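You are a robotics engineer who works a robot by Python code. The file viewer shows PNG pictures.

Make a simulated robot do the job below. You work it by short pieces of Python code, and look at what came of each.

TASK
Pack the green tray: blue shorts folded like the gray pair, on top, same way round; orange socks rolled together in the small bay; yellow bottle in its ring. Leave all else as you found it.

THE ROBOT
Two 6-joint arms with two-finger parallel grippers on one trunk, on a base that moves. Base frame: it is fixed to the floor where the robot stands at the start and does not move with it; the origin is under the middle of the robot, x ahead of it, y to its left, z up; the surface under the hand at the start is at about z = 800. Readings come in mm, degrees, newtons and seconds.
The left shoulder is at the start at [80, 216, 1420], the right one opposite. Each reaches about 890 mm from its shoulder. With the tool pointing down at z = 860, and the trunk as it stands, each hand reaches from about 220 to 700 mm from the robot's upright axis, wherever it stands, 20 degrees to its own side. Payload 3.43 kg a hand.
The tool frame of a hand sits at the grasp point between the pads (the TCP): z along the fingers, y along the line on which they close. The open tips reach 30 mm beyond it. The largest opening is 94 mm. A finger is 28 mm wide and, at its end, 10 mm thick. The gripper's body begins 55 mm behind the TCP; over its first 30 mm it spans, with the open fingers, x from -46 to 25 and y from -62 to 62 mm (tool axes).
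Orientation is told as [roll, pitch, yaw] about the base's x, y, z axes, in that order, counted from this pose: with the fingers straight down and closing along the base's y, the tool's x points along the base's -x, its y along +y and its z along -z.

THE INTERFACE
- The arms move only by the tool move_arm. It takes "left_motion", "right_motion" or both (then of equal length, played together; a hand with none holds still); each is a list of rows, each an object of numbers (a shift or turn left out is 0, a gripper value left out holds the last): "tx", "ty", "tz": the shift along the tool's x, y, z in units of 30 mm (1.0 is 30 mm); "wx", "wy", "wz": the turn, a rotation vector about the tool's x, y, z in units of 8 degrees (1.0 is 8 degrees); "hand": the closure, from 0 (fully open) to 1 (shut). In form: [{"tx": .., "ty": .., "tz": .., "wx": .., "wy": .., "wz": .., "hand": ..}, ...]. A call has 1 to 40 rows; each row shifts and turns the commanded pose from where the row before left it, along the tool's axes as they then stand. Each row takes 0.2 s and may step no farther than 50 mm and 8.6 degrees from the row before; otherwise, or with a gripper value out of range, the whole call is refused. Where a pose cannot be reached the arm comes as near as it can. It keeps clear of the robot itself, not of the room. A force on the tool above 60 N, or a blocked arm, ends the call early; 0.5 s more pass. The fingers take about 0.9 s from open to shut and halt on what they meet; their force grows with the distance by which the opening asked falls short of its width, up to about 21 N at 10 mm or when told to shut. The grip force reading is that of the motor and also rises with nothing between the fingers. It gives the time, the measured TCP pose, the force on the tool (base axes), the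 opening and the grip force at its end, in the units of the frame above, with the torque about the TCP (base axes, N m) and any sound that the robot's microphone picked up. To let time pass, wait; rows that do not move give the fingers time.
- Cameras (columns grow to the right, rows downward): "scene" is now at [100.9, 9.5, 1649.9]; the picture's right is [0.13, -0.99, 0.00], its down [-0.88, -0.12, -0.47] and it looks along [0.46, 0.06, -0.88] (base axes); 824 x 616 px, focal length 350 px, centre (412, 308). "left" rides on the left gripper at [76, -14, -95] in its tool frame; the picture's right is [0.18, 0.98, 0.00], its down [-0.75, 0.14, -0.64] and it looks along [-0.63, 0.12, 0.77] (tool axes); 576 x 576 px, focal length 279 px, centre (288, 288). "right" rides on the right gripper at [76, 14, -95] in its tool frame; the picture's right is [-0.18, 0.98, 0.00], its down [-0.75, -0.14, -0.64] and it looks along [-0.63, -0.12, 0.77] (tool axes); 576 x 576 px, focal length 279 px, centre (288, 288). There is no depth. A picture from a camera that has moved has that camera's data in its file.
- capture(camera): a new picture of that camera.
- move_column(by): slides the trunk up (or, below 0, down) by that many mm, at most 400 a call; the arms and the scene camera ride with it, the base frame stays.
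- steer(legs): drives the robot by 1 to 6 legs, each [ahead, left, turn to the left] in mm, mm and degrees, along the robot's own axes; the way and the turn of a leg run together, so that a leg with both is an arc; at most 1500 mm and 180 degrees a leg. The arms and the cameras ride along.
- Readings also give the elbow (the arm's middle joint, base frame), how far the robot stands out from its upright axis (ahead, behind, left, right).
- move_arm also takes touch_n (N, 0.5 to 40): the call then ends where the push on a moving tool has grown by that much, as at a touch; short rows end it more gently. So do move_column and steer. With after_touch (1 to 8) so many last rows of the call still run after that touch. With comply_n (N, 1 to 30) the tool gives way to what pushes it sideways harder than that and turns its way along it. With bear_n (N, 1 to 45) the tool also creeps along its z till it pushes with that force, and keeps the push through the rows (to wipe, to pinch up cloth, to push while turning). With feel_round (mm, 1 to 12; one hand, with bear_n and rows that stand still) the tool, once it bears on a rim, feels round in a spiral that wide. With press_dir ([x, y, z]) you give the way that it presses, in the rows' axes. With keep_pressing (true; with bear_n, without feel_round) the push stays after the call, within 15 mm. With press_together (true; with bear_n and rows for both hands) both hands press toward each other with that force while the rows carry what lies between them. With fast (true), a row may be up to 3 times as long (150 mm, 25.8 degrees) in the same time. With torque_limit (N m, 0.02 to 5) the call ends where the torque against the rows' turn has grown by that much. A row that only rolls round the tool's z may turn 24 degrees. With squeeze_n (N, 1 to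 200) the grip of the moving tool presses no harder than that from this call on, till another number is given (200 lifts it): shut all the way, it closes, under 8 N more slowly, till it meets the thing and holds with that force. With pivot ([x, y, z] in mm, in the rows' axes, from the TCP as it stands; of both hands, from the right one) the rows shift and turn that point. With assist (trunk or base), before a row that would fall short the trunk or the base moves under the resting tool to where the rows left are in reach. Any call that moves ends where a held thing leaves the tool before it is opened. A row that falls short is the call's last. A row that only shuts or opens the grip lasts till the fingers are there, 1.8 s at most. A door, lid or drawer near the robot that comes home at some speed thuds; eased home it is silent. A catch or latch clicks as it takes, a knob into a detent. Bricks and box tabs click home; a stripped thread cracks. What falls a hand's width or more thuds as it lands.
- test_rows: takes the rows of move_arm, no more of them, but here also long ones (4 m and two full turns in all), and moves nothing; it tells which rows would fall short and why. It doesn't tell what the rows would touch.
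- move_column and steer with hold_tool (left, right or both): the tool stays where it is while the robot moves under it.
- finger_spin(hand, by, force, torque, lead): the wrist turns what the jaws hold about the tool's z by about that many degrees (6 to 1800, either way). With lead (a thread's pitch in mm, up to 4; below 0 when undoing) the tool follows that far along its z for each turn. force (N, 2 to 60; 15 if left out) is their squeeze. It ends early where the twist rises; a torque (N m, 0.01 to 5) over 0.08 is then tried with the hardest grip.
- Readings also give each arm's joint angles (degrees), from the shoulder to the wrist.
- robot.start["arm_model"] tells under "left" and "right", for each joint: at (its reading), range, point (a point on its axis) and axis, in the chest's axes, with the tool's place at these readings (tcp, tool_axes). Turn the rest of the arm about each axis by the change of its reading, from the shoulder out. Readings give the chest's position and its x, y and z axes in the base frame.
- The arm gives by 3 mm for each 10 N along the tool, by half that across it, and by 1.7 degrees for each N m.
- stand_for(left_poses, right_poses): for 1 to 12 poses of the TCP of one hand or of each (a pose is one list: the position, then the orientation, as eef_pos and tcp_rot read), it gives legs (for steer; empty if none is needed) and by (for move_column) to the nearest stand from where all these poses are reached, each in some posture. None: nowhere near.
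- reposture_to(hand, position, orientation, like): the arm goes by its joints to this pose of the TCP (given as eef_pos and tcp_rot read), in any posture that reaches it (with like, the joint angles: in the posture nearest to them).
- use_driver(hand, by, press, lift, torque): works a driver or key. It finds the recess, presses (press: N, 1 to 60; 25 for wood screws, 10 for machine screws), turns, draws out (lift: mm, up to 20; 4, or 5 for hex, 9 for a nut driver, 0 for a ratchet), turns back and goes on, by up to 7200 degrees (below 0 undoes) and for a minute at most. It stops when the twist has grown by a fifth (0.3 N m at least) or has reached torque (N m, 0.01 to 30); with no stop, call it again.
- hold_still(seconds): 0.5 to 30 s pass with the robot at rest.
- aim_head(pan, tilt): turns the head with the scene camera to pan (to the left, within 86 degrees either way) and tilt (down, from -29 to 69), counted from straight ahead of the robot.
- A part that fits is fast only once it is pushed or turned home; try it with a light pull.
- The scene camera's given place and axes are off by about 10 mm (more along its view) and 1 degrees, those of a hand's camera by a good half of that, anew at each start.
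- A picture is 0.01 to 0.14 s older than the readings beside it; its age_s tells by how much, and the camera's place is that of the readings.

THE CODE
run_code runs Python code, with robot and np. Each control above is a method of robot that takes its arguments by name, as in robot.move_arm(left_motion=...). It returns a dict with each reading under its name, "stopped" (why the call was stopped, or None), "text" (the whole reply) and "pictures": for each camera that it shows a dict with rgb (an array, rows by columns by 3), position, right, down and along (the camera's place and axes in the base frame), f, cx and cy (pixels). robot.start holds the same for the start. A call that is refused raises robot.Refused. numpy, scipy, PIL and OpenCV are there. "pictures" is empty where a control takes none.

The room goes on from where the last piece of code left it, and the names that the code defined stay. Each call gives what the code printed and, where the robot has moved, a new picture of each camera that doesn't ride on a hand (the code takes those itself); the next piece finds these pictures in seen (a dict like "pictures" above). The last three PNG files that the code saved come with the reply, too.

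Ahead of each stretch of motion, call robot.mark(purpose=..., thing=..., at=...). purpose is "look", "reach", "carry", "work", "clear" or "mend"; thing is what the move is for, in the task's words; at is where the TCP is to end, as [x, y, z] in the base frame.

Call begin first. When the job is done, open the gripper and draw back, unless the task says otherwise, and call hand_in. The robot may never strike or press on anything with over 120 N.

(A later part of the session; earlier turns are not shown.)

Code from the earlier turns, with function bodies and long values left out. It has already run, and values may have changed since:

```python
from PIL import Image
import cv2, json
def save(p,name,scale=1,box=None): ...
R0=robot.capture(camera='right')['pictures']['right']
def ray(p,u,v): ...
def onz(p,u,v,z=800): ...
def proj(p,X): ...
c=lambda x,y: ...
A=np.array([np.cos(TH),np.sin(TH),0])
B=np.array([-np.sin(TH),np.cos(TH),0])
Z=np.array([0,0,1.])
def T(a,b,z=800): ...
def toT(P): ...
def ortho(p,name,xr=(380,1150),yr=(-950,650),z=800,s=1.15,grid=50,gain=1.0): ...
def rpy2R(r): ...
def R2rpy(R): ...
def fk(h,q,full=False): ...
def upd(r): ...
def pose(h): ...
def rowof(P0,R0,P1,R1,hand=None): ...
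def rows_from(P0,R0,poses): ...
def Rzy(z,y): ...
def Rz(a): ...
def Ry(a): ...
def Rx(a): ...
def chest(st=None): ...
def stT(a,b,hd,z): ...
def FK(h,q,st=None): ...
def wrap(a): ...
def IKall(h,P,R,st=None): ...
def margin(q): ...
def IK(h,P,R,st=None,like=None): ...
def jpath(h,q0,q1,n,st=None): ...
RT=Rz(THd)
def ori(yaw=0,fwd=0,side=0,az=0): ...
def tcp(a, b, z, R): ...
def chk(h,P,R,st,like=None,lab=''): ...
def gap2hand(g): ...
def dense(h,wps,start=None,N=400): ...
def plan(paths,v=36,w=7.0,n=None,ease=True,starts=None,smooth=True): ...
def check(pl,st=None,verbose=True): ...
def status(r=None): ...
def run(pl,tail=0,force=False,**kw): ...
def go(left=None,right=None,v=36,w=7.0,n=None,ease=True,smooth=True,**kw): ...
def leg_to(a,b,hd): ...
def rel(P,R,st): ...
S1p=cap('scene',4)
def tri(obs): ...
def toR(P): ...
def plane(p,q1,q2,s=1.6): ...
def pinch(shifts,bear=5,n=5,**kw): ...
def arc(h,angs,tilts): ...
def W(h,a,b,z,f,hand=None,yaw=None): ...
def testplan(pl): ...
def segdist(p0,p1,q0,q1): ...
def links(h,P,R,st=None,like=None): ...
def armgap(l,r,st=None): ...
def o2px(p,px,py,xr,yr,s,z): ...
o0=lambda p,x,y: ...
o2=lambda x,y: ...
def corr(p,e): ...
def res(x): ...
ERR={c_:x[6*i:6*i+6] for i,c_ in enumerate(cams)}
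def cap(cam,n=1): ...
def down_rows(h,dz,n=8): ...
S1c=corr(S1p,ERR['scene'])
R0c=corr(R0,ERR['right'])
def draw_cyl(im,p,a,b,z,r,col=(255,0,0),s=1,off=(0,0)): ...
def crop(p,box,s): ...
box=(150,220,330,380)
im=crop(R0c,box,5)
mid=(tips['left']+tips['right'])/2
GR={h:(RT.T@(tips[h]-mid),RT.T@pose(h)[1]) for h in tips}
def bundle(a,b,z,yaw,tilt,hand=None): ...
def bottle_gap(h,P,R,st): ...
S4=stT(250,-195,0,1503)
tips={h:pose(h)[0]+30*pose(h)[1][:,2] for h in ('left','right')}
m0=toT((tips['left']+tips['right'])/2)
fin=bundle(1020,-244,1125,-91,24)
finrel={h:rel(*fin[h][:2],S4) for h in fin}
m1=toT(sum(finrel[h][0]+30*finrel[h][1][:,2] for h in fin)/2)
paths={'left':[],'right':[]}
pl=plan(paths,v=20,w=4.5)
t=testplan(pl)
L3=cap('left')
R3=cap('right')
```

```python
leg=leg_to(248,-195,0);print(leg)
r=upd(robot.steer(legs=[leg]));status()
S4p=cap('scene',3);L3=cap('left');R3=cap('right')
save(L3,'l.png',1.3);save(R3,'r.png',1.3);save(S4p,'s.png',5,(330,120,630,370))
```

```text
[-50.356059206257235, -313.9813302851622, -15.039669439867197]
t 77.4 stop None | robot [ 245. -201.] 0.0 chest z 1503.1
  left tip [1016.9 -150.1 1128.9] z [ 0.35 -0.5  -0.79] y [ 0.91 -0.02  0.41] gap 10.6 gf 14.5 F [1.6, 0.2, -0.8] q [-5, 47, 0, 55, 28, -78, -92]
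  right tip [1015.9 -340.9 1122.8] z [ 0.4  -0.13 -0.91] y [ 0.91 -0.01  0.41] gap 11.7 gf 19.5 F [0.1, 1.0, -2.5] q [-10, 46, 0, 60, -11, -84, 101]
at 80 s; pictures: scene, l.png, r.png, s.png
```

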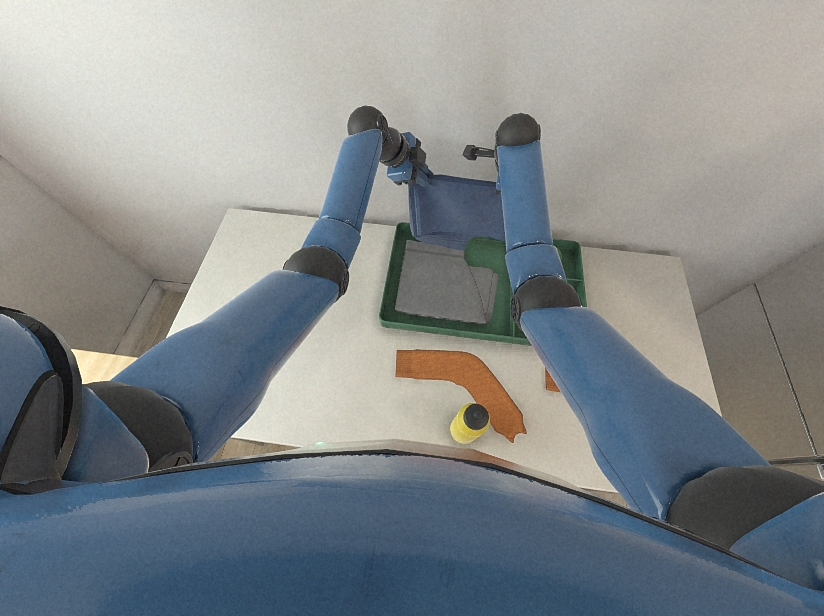

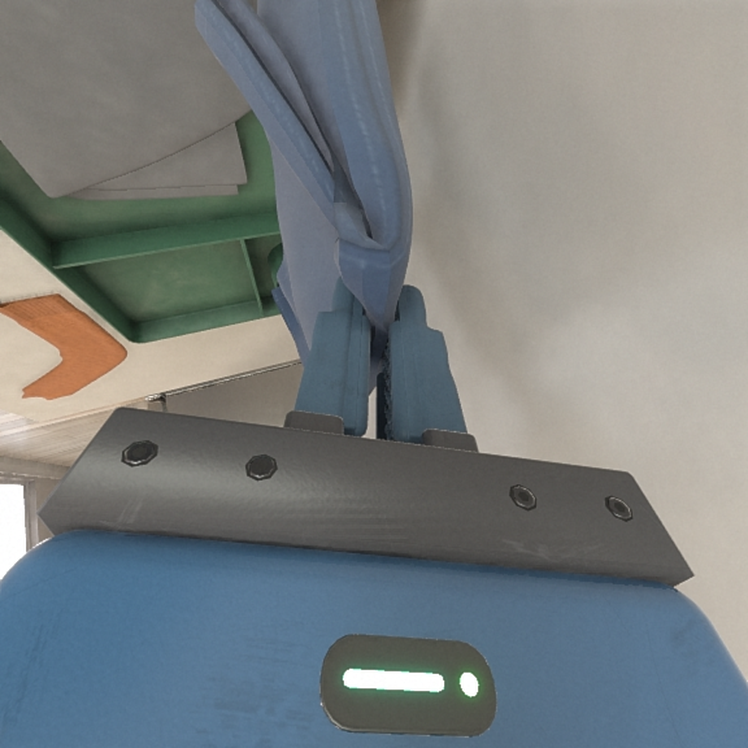

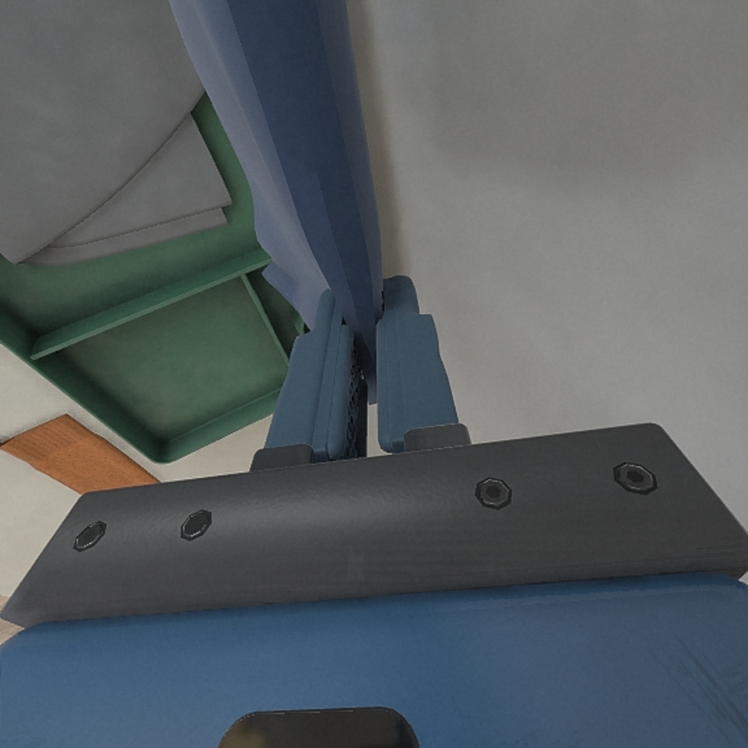

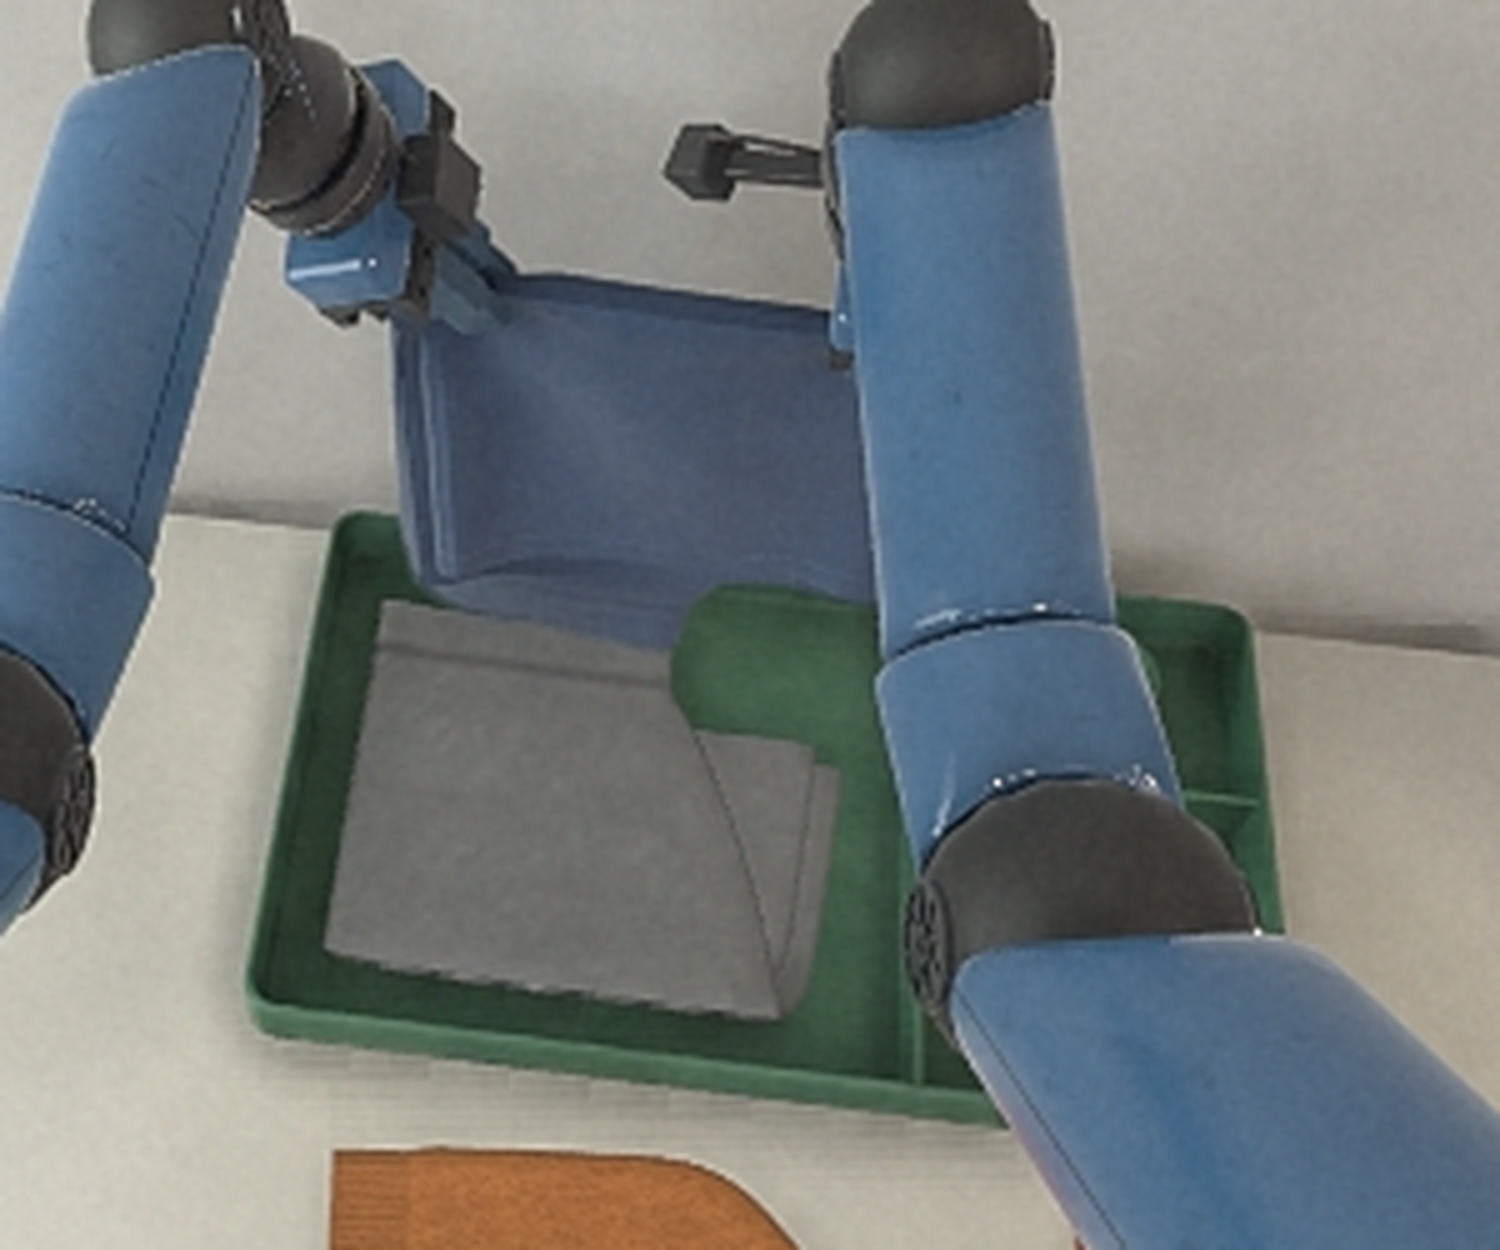

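```python
c5=lambda x,y:(330+x/5,120+y/5)
for z in (860,875,890): print(z,[toT(onz(S4p,*c5(*q),z)).round().tolist() for q in ((430,598),(668,655))])
for z in (945,960): print(z,[toT(onz(S4p,*c5(*q),z)).round().tolist() for q in ((442,578),(600,560),(870,600))])
X,e=tri([(S4p,*c5(442,578)),(L3,200/1.3,12/1.3)]);print('hem inner',toT(X).round(),e)
X,e=tri([(R3,263/1.3,273/1.3),(L3,274/1.3,292/1.3)]);print('hem outer',toT(X).round(),e)
print('gray',[toT(onz(S4p,*c5(*q),817)).round().tolist() for q in ((383,600),(325,948),(778,1018))])
print('edge top',toT(onz(S4p,*c5(392,325),1125)).round())
```

```text
860 [[1040.0, -125.0, 860.0], [1015.0, -278.0, 860.0]]
875 [[1028.0, -126.0, 875.0], [1004.0, -276.0, 875.0]]
890 [[1016.0, -127.0, 890.0], [992.0, -275.0, 890.0]]
945 [[988.0, -136.0, 945.0], [1014.0, -226.0, 945.0], [1005.0, -383.0, 945.0]]
960 [[976.0, -137.0, 960.0], [1001.0, -225.0, 960.0], [993.0, -379.0, 960.0]]
hem inner [ 980. -139.  959.] [2.8, 2.8]
hem outer [ 987. -394.  956.] [1.0, 1.0]
gray [[1068.0, -91.0, 817.0], [806.0, -90.0, 817.0], [794.0, -361.0, 817.0]]
edge top [ 996. -106. 1125.]
at 80 s; pictures: none, as the robot has not moved
```

```python
def bpath(wps):
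    P={'left':[],'right':[]}
    for w in wps:
        bd=bundle(*w)
        for h in bd: P[h].append(bd[h])
    return P
BM=-236
pl=plan(bpath([(1060,BM,1110,-91,33),(1082,BM,1085,-91,39),(1080,BM,1062,-91,40),(1052,BM,1042,-91,38),(1020,BM,1006,-91,36)]),v=14,w=3)
check(pl)
run(pl)
S4p=cap('scene',3);L3=cap('left');R3=cap('right')
save(L3,'l.png',1.3);save(R3,'r.png',1.3);save(S4p,'s.png',5,(330,120,630,370))
```

```text
left rows 15 margin 16.8 min elbow z 1252 max dq 11 bad [] q end [-4, 41, 0, 42, 36, -51, -112]
right rows 15 margin 32.6 min elbow z 1240 max dq 6 bad [] q end [-11, 38, 0, 50, -17, -55, 110]
left rows 15 margin 16.8 min elbow z 1252 max dq 11 bad [] q end [-4, 41, 0, 42, 36, -51, -112]
right rows 15 margin 32.6 min elbow z 1240 max dq 6 bad [] q end [-11, 38, 0, 50, -17, -55, 110]
left joints allow a turn about the tool's z of: [60.0, -280.0]
right joints allow a turn about the tool's z of: [60.0, -280.0]
t 85.6 stop None | robot [ 245. -201.] 0.0 chest z 1503.2
  left tip [1019.4 -144.1 1010.1] z [ 0.51 -0.5  -0.7 ] y [ 0.8  -0.02  0.59] gap 10.4 gf 14.3 F [0.8, 1.0, -0.3] q [-4, 41, 0, 42, 36, -51, -112]
  right tip [1019.1 -333.6 1002.3] z [ 0.58 -0.13 -0.8 ] y [ 0.81 -0.01  0.59] gap 11.6 gf 19.0 F [0.0, 1.3, -2.8] q [-12, 38, 0, 50, -17, -55, 110]
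at 86 s; pictures: scene, l.png, r.png, s.png
```

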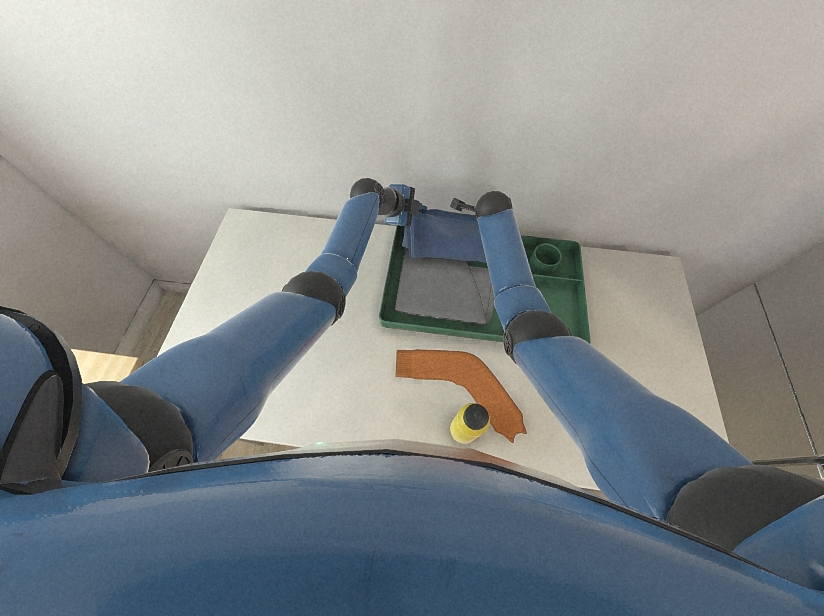

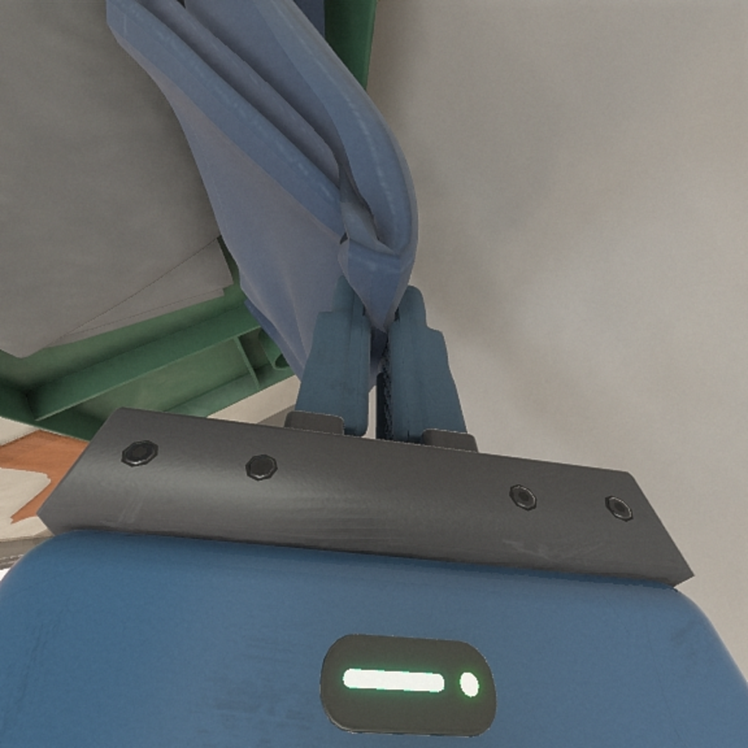

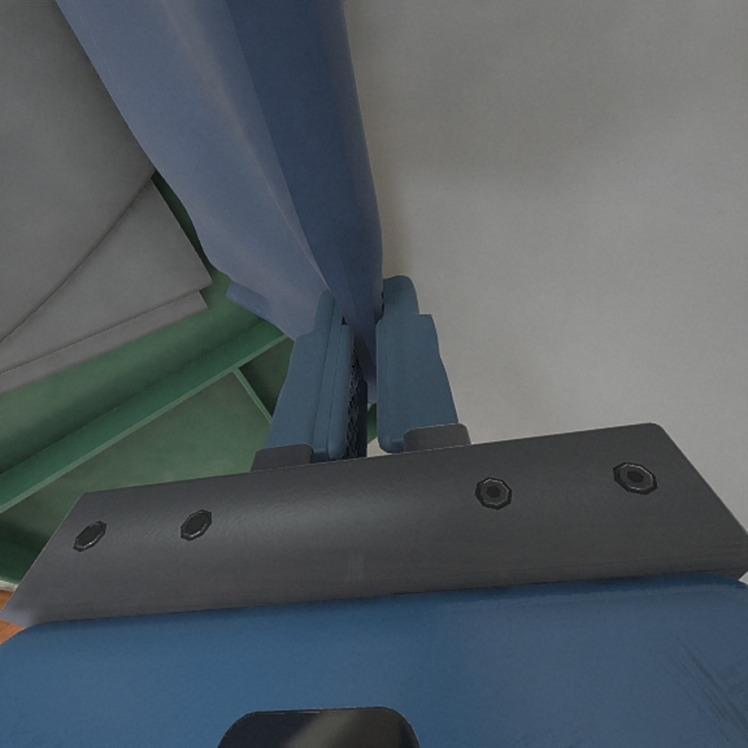

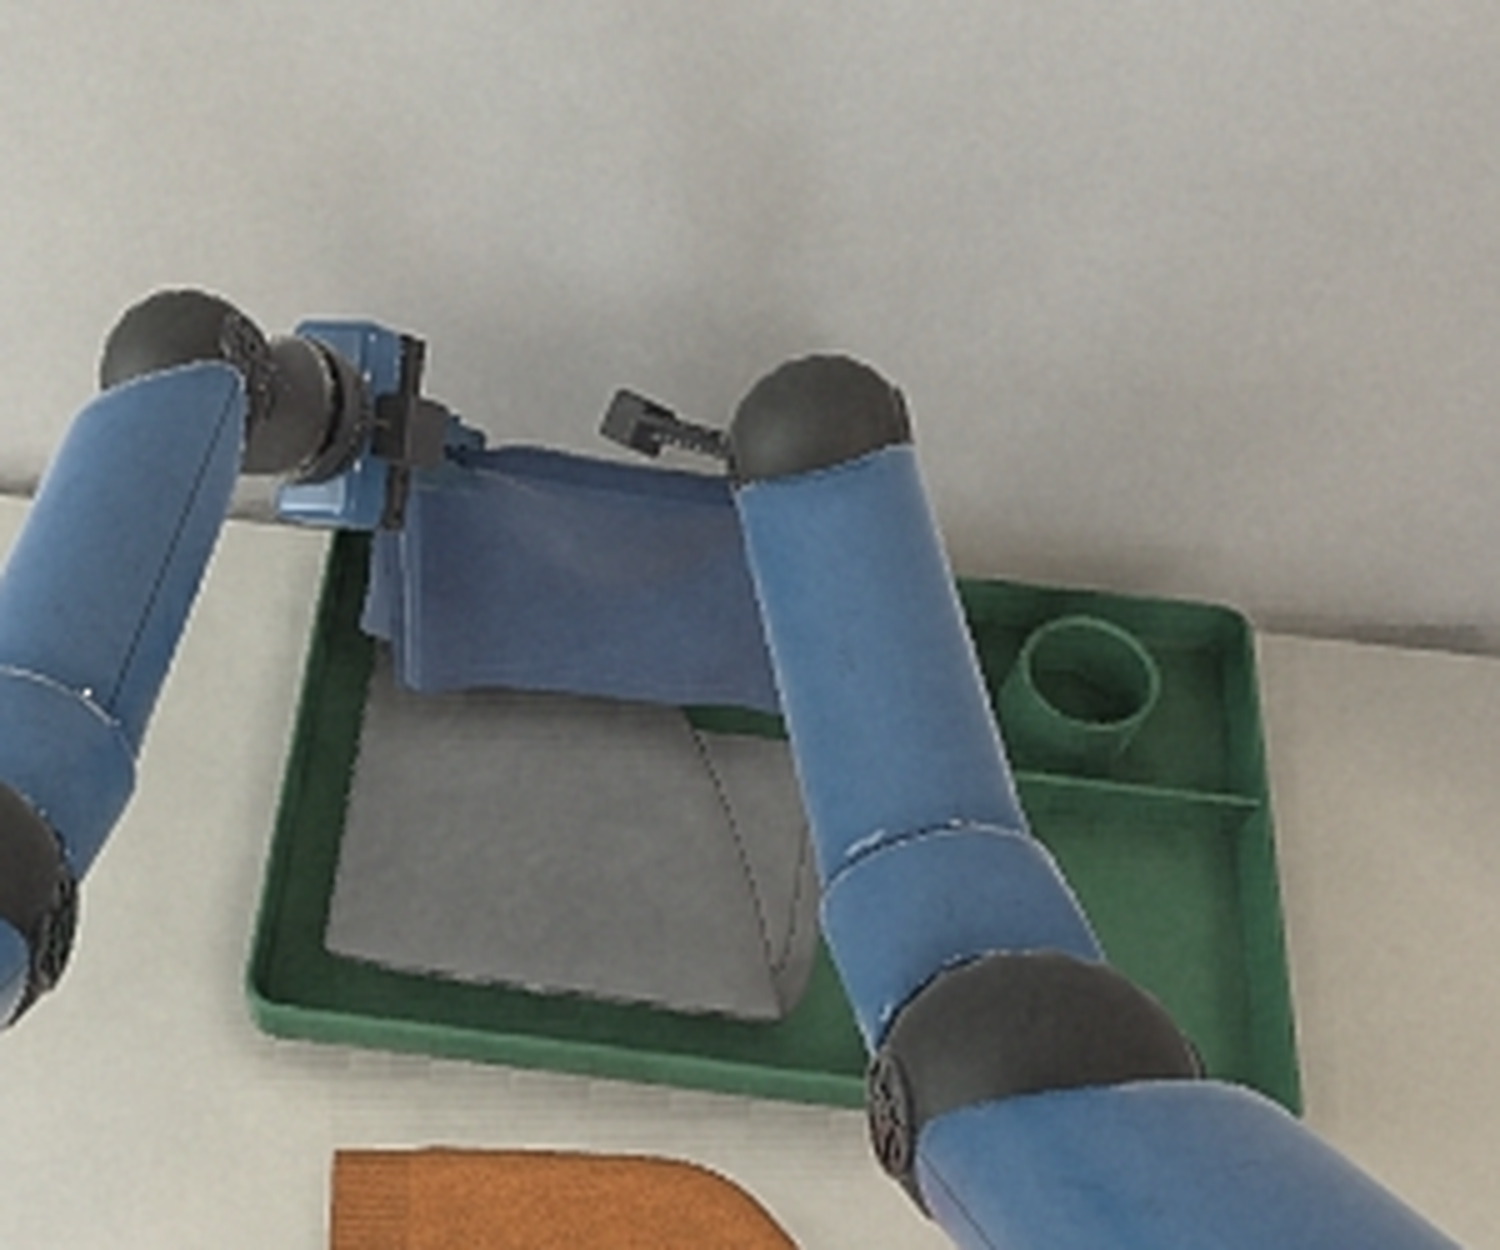

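```python
X,e=tri([(S4p,*c5(410,688)),(L3,108/1.3,28/1.3)]);print('hem inner',toT(X).round(),e)
X,e=tri([(R3,228/1.3,294/1.3),(L3,244/1.3,305/1.3)]);print('hem outer',toT(X).round(),e)
print('left belly',toT(onz(S4p,*c5(362,630),828)).round())
print('lying edge',toT(onz(L3,323/1.3,0,822)).round(),toT(onz(L3,325/1.3,30/1.3,822)).round())
save(L3,'l.png',4,(60,0,360,160))
```

```text
hem inner [ 977. -122.  852.] [2.4, 2.4]
hem outer [ 993. -384.  836.] [0.8, 0.8]
left belly [1033.  -82.  828.]
lying edge [1095. -142.  822.] [1097. -157.  822.]
at 86 s; pictures: l.png
```

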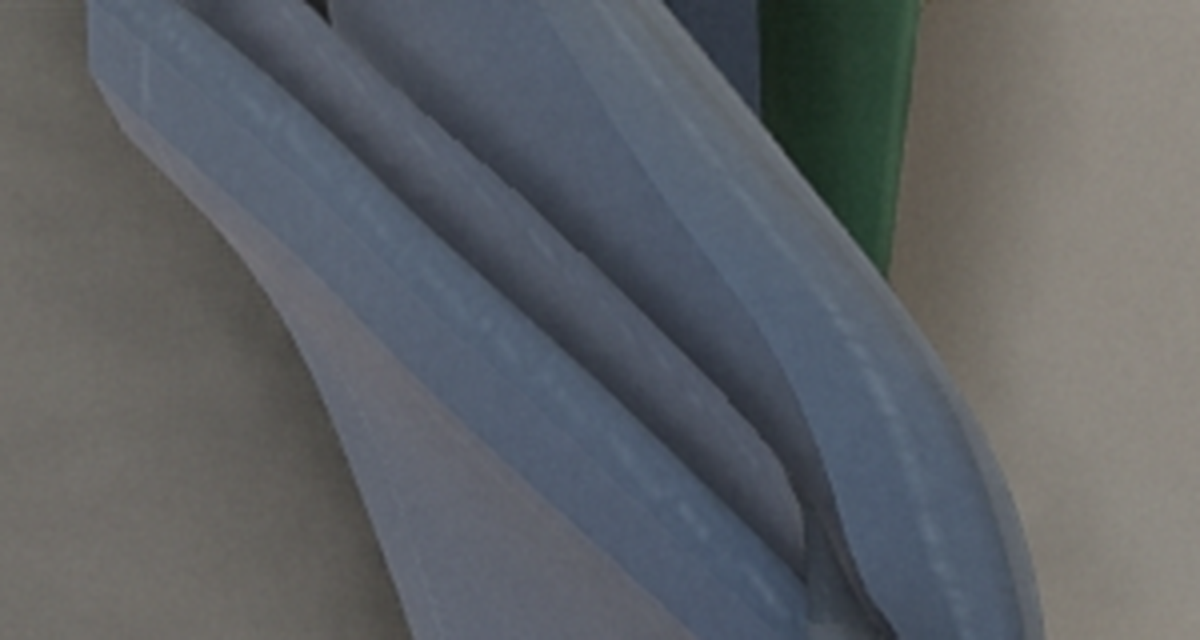

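```python
pl=plan(bpath([(1022,BM-2,990,-91,35),(1016,BM-2,976,-91,34),(975,BM-3,962,-91,32)]),v=11,w=3)
run(pl)
S4p=cap('scene',3);L3=cap('left');R3=cap('right')
save(L3,'l.png',1.3);save(R3,'r.png',1.3);save(S4p,'s.png',6,(360,170,560,340))
```

```text
left rows 9 margin 26.4 min elbow z 1225 max dq 5 bad [] q end [-4, 34, 0, 47, 35, -53, -110]
right rows 9 margin 39.0 min elbow z 1215 max dq 4 bad [] q end [-12, 32, 0, 54, -16, -57, 110]
left joints allow a turn about the tool's z of: [60.0, -280.0]
right joints allow a turn about the tool's z of: [60.0, -280.0]
t 88.6 stop None | robot [ 245. -201.] 0.0 chest z 1503.2
  left tip [ 975.6 -143.8  965.3] z [ 0.46 -0.5  -0.73] y [ 0.84 -0.01  0.54] gap 10.4 gf 13.3 F [1.7, -0.8, 0.2] q [-4, 34, 0, 47, 36, -52, -110]
  right tip [ 974.1 -334.   958.7] z [ 0.52 -0.13 -0.84] y [ 0.85 -0.01  0.53] gap 11.6 gf 19.3 F [-1.1, 0.0, -1.3] q [-12, 32, 0, 54, -16, -58, 110]
at 89 s; pictures: scene, l.png, r.png, s.png
```

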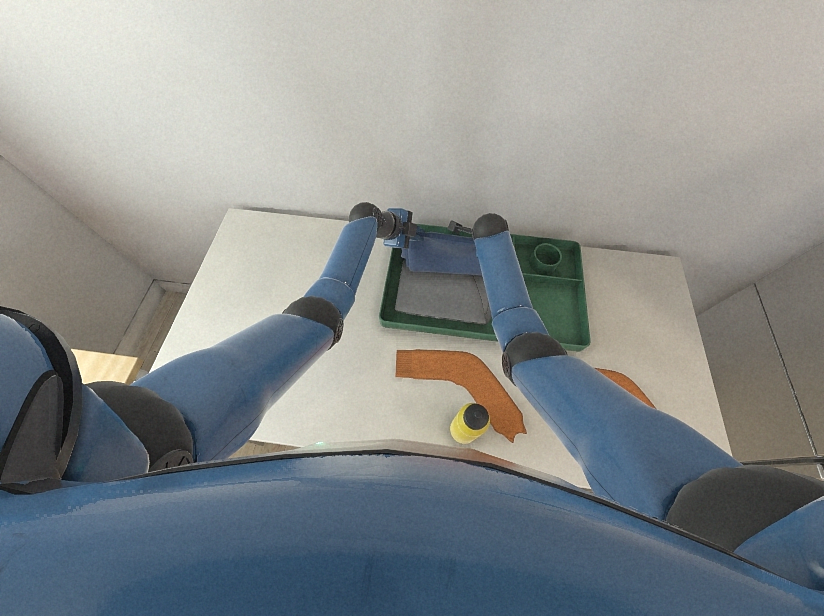

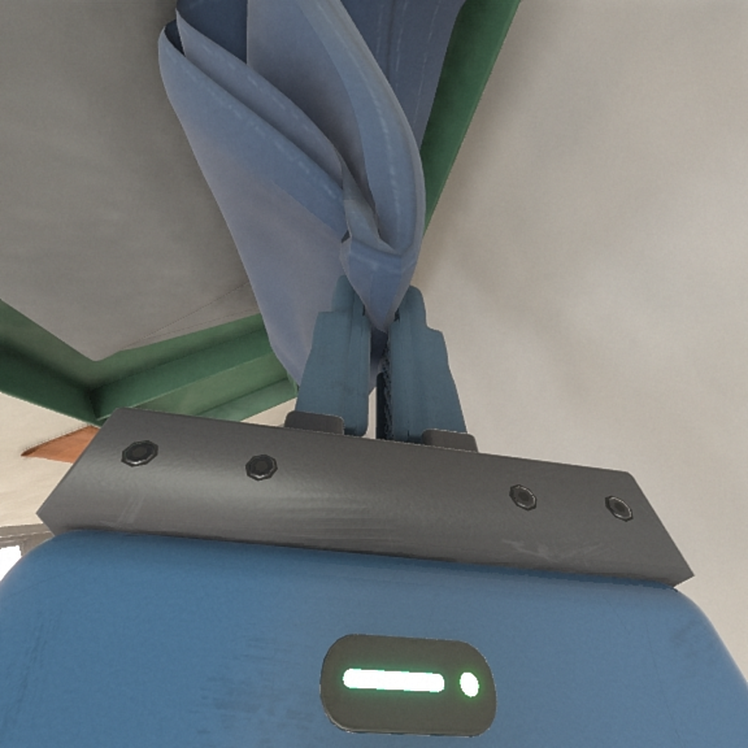

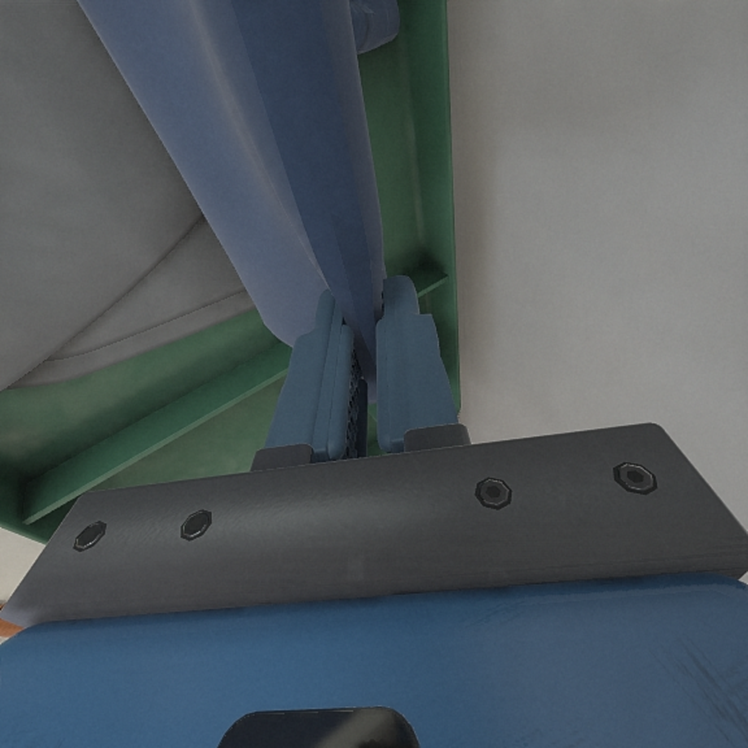

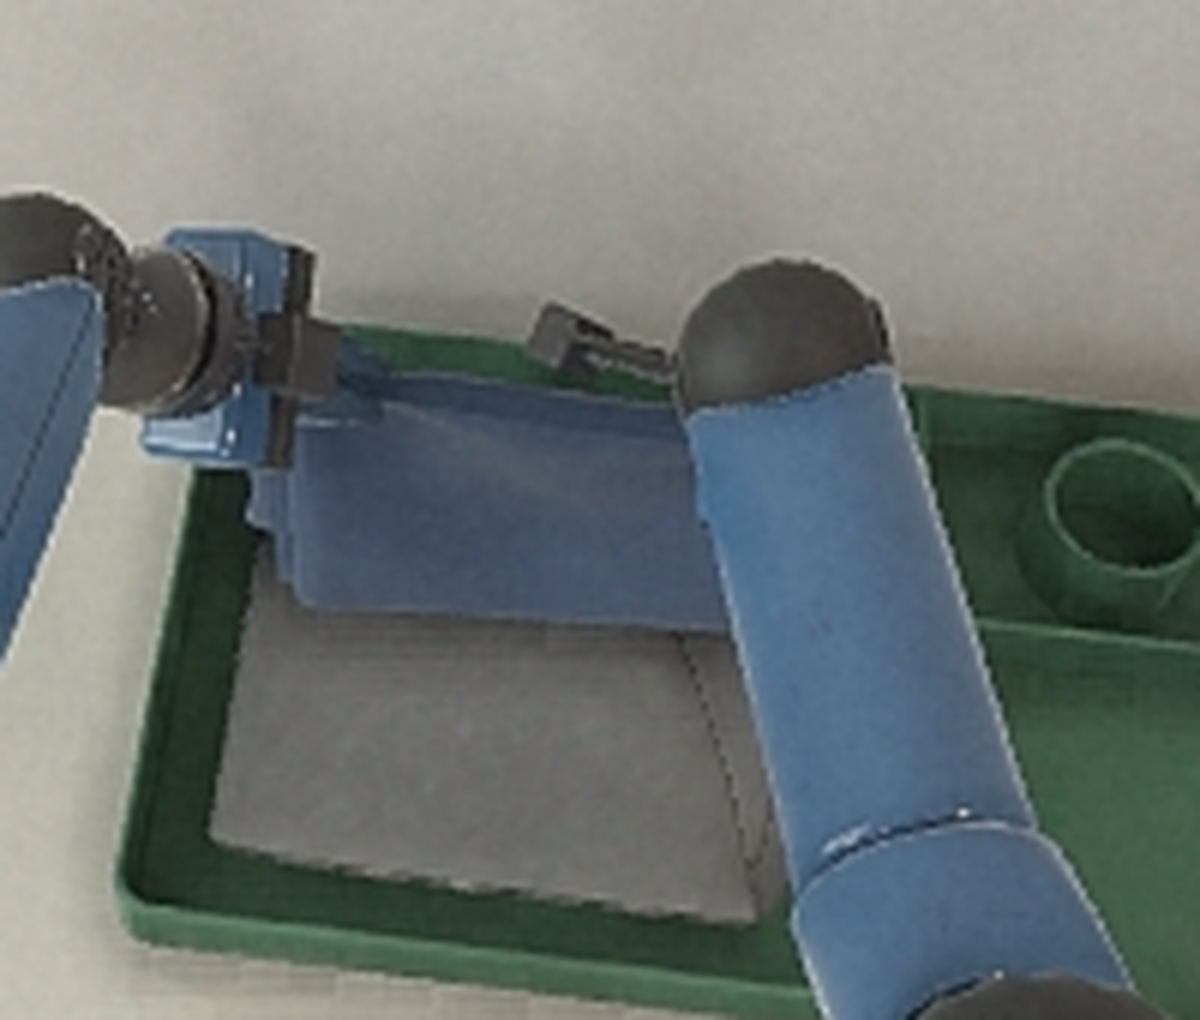

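```python
print('hem',toT(onz(L3,170/1.3,22/1.3,822)).round(),'waist R',toT(onz(R3,398/1.3,33/1.3,815)).round(),'waist edge',toT(onz(L3,465/1.3,0,824)).round())
pl=plan(bpath([(925,BM-4,925,-91,33),(872,BM-4,880,-91,35),(838,BM-4,850,-91,37)]),v=16,w=3)
print([bottle_gap('right',*p[:2],None) for p in pl['right']])
run(pl)
S4p=cap('scene',3);L3=cap('left');R3=cap('right')
save(L3,'l.png',1.3);save(R3,'r.png',1.3);ortho(S4p,'o.png',xr=(700,1180),yr=(-500,20),s=2.4,grid=20,z=832,gain=1.3)
```

```text
hem [ 948. -119.  822.] waist R [1100. -275.  815.] waist edge [1098. -124.  824.]
[224, 214, 203, 193, 184, 175, 166, 157, 148, 138, 128, 120, 116]
left rows 13 margin 46.1 min elbow z 1154 max dq 3 bad [] q end [-6, 11, 0, 61, 43, -40, -121]
right rows 13 margin 48.7 min elbow z 1150 max dq 2 bad [] q end [-17, 9, 0, 67, -25, -44, 123]
left joints allow a turn about the tool's z of: [50.0, -290.0]
right joints allow a turn about the tool's z of: [50.0, -290.0]
t 92.4 stop None | robot [ 245. -201.] 0.0 chest z 1503.2
  left tip [ 838.2 -144.1  853.7] z [ 0.52 -0.49 -0.7 ] y [ 0.79 -0.02  0.61] gap 10.4 gf 13.2 F [0.7, 0.2, 1.4] q [-6, 10, 0, 61, 42, -40, -120]
  right tip [ 838.3 -334.8  846.7] z [ 0.59 -0.13 -0.8 ] y [ 0.8  -0.02  0.6 ] gap 11.6 gf 18.5 F [1.3, 0.3, -1.0] q [-16, 9, 0, 66, -24, -44, 123]
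at 92 s; pictures: scene, l.png, r.png, o.png
```

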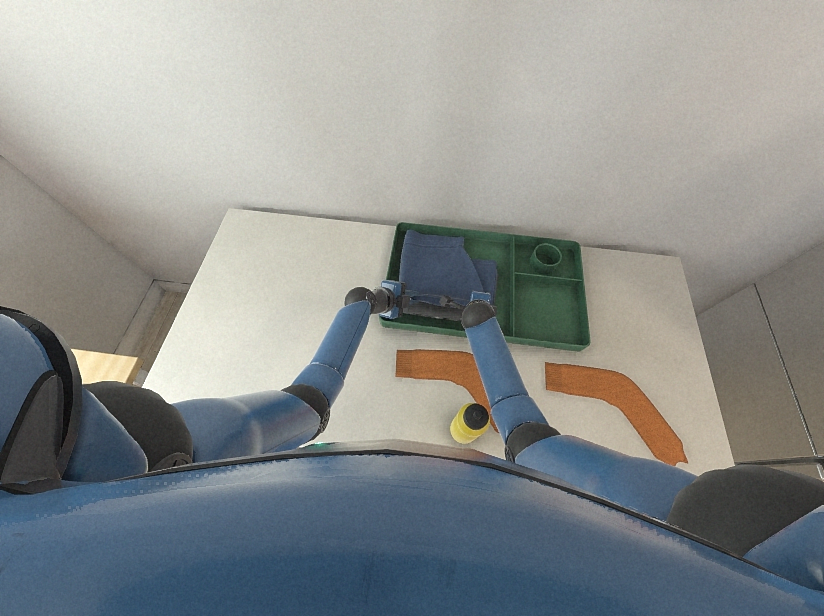

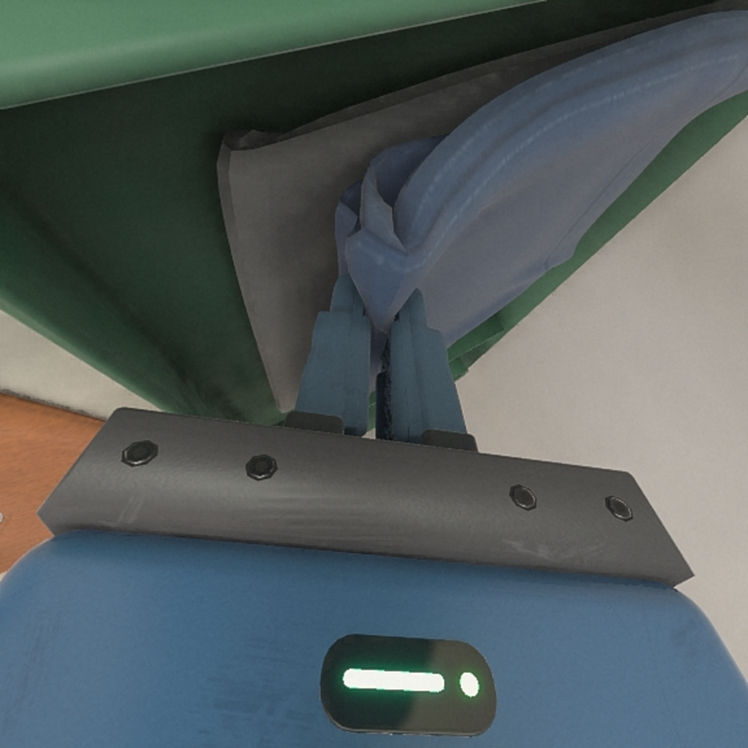

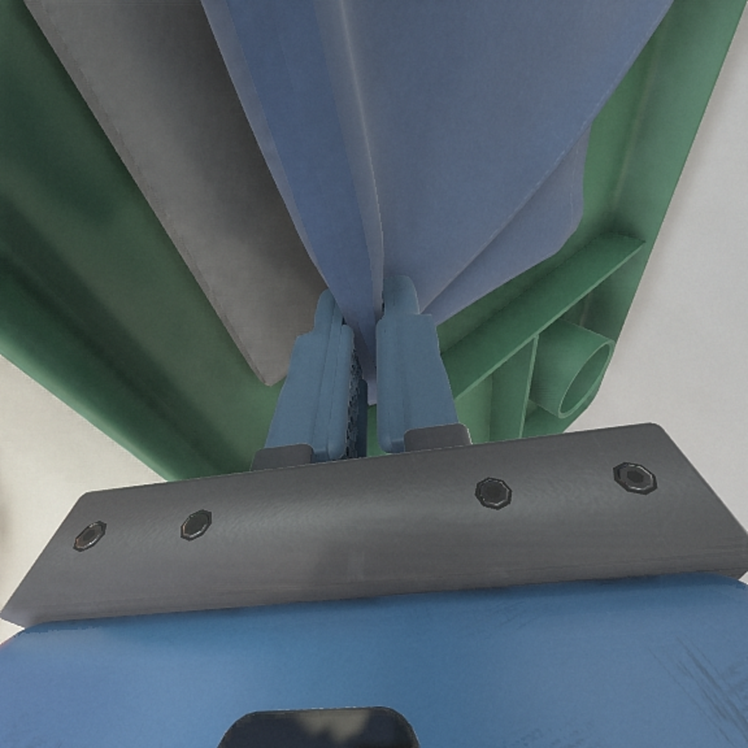

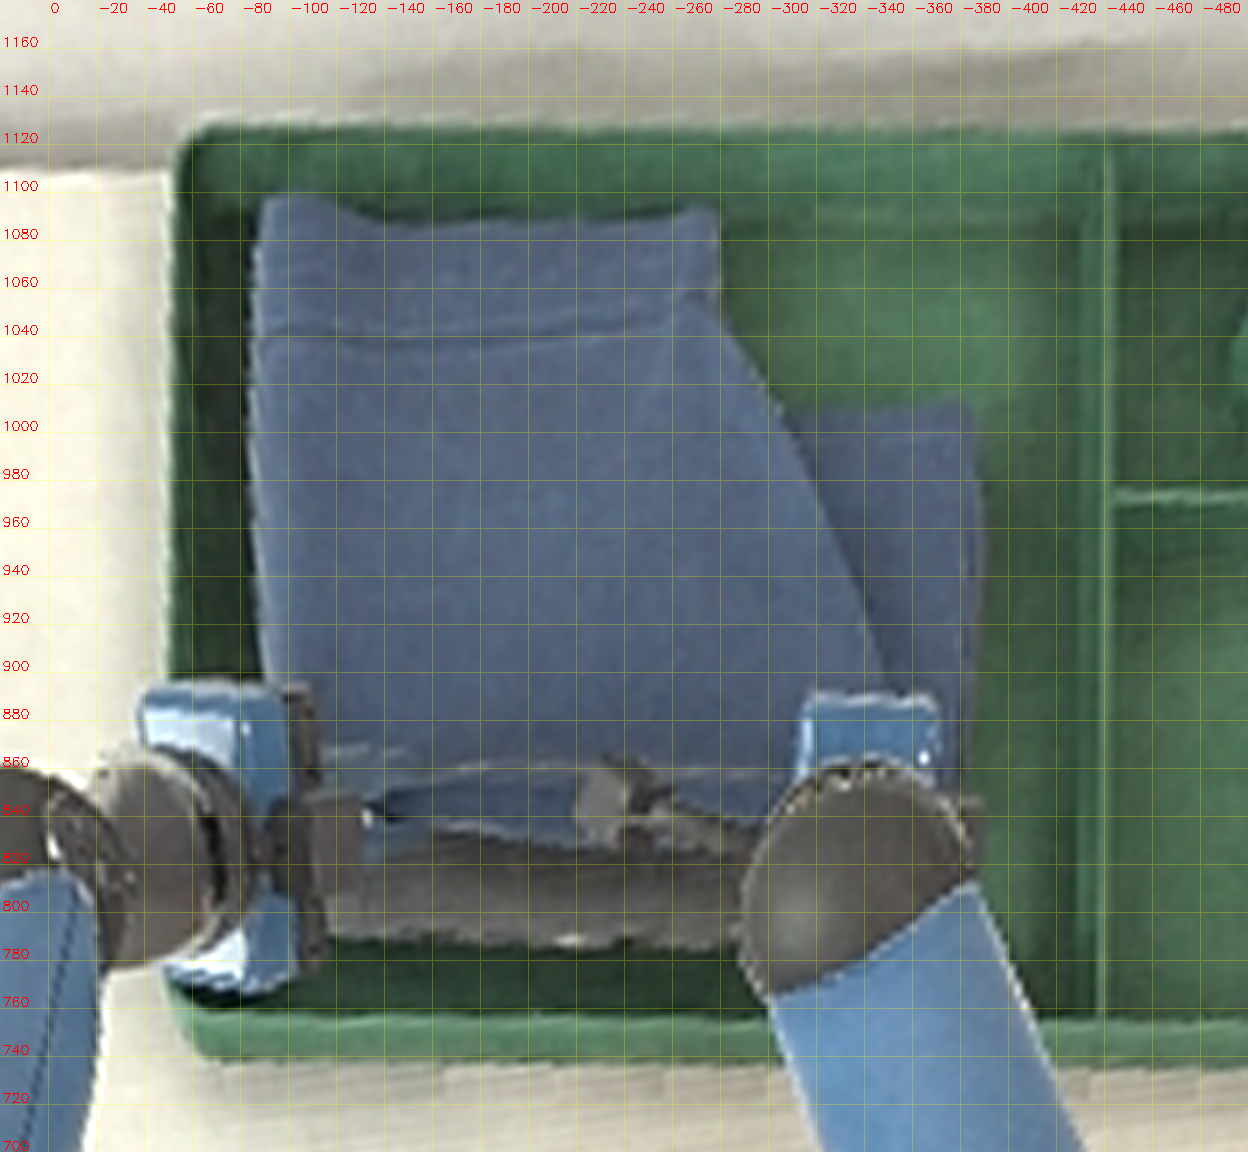

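```python
pl=plan(bpath([(815,BM-7,843,-91,39)]),v=10,w=3)
run(pl)
robot.mark(purpose='clear',thing='blue shorts',at=(pose('right')[0]-90*pose('right')[1][:,2]).tolist())
paths={}
for h in ('left','right'):
    P,R=pose(h); g=gap2hand(32)
    paths[h]=[(P+7*R[:,1]-2*R[:,2],R,g),(P+7*R[:,1]-40*R[:,2],R,g),(P+25*R[:,1]-85*R[:,2]+Z*25,R,g)]
pl=plan(paths,v=16)
print([bottle_gap('right',*p[:2],None) for p in pl['right']])
run(pl)
S4p=cap('scene',3);L3=cap('left');R3=cap('right')
save(L3,'l.png',1.3);save(R3,'r.png',1.3);ortho(S4p,'o.png',xr=(700,1180),yr=(-500,20),s=2.4,grid=20,z=830,gain=1.3)
```

```text
left rows 5 margin 49.2 min elbow z 1147 max dq 1 bad [] q end [-7, 6, 0, 64, 45, -37, -123]
right rows 5 margin 45.3 min elbow z 1145 max dq 1 bad [] q end [-18, 4, 0, 69, -28, -42, 127]
left joints allow a turn about the tool's z of: [50.0, -290.0]
right joints allow a turn about the tool's z of: [40.0, -300.0]
t 93.8 stop None | robot [ 245. -201.] 0.0 chest z 1503.2
  left tip [ 815.6 -147.3  846.5] z [ 0.54 -0.5  -0.68] y [ 0.78 -0.01  0.63] gap 10.4 gf 13.4 F [0.2, 1.7, 0.7] q [-7, 6, 0, 64, 44, -37, -122]
  right tip [ 814.9 -338.1  839. ] z [ 0.62 -0.13 -0.77] y [ 0.78 -0.01  0.63] gap 11.6 gf 19.6 F [0.9, 0.0, -1.6] q [-18, 4, 0, 69, -28, -42, 127]
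[100, 102, 102, 102, 105, 111, 118, 126, 133, 137]
left rows 10 margin 50.1 min elbow z 1139 max dq 6 bad [] q end [-1, -3, 0, 93, 36, -57, -111]
right rows 10 margin 45.6 min elbow z 1139 max dq 6 bad [] q end [-21, -4, 0, 98, -23, -62, 119]
left joints allow a turn about the tool's z of: [60.0, -280.0]
right joints allow a turn about the tool's z of: [50.0, -290.0]
t 96.2 stop None | robot [ 245. -201.] 0.0 chest z 1503.2
  left tip [ 788.1 -105.3  944.2] z [ 0.55 -0.49 -0.67] y [ 0.77 -0.01  0.64] gap 31.6 gf 0.1 F [3.3, 1.0, -1.2] q [-1, -3, 0, 94, 36, -56, -112]
  right tip [ 780.2 -326.7  945.8] z [ 0.63 -0.13 -0.77] y [ 0.78 -0.01  0.63] gap 32.4 gf 0.1 F [-1.2, 0.7, -1.4] q [-21, -4, 0, 98, -24, -62, 120]
at 96 s; pictures: scene, l.png, r.png, o.png
```

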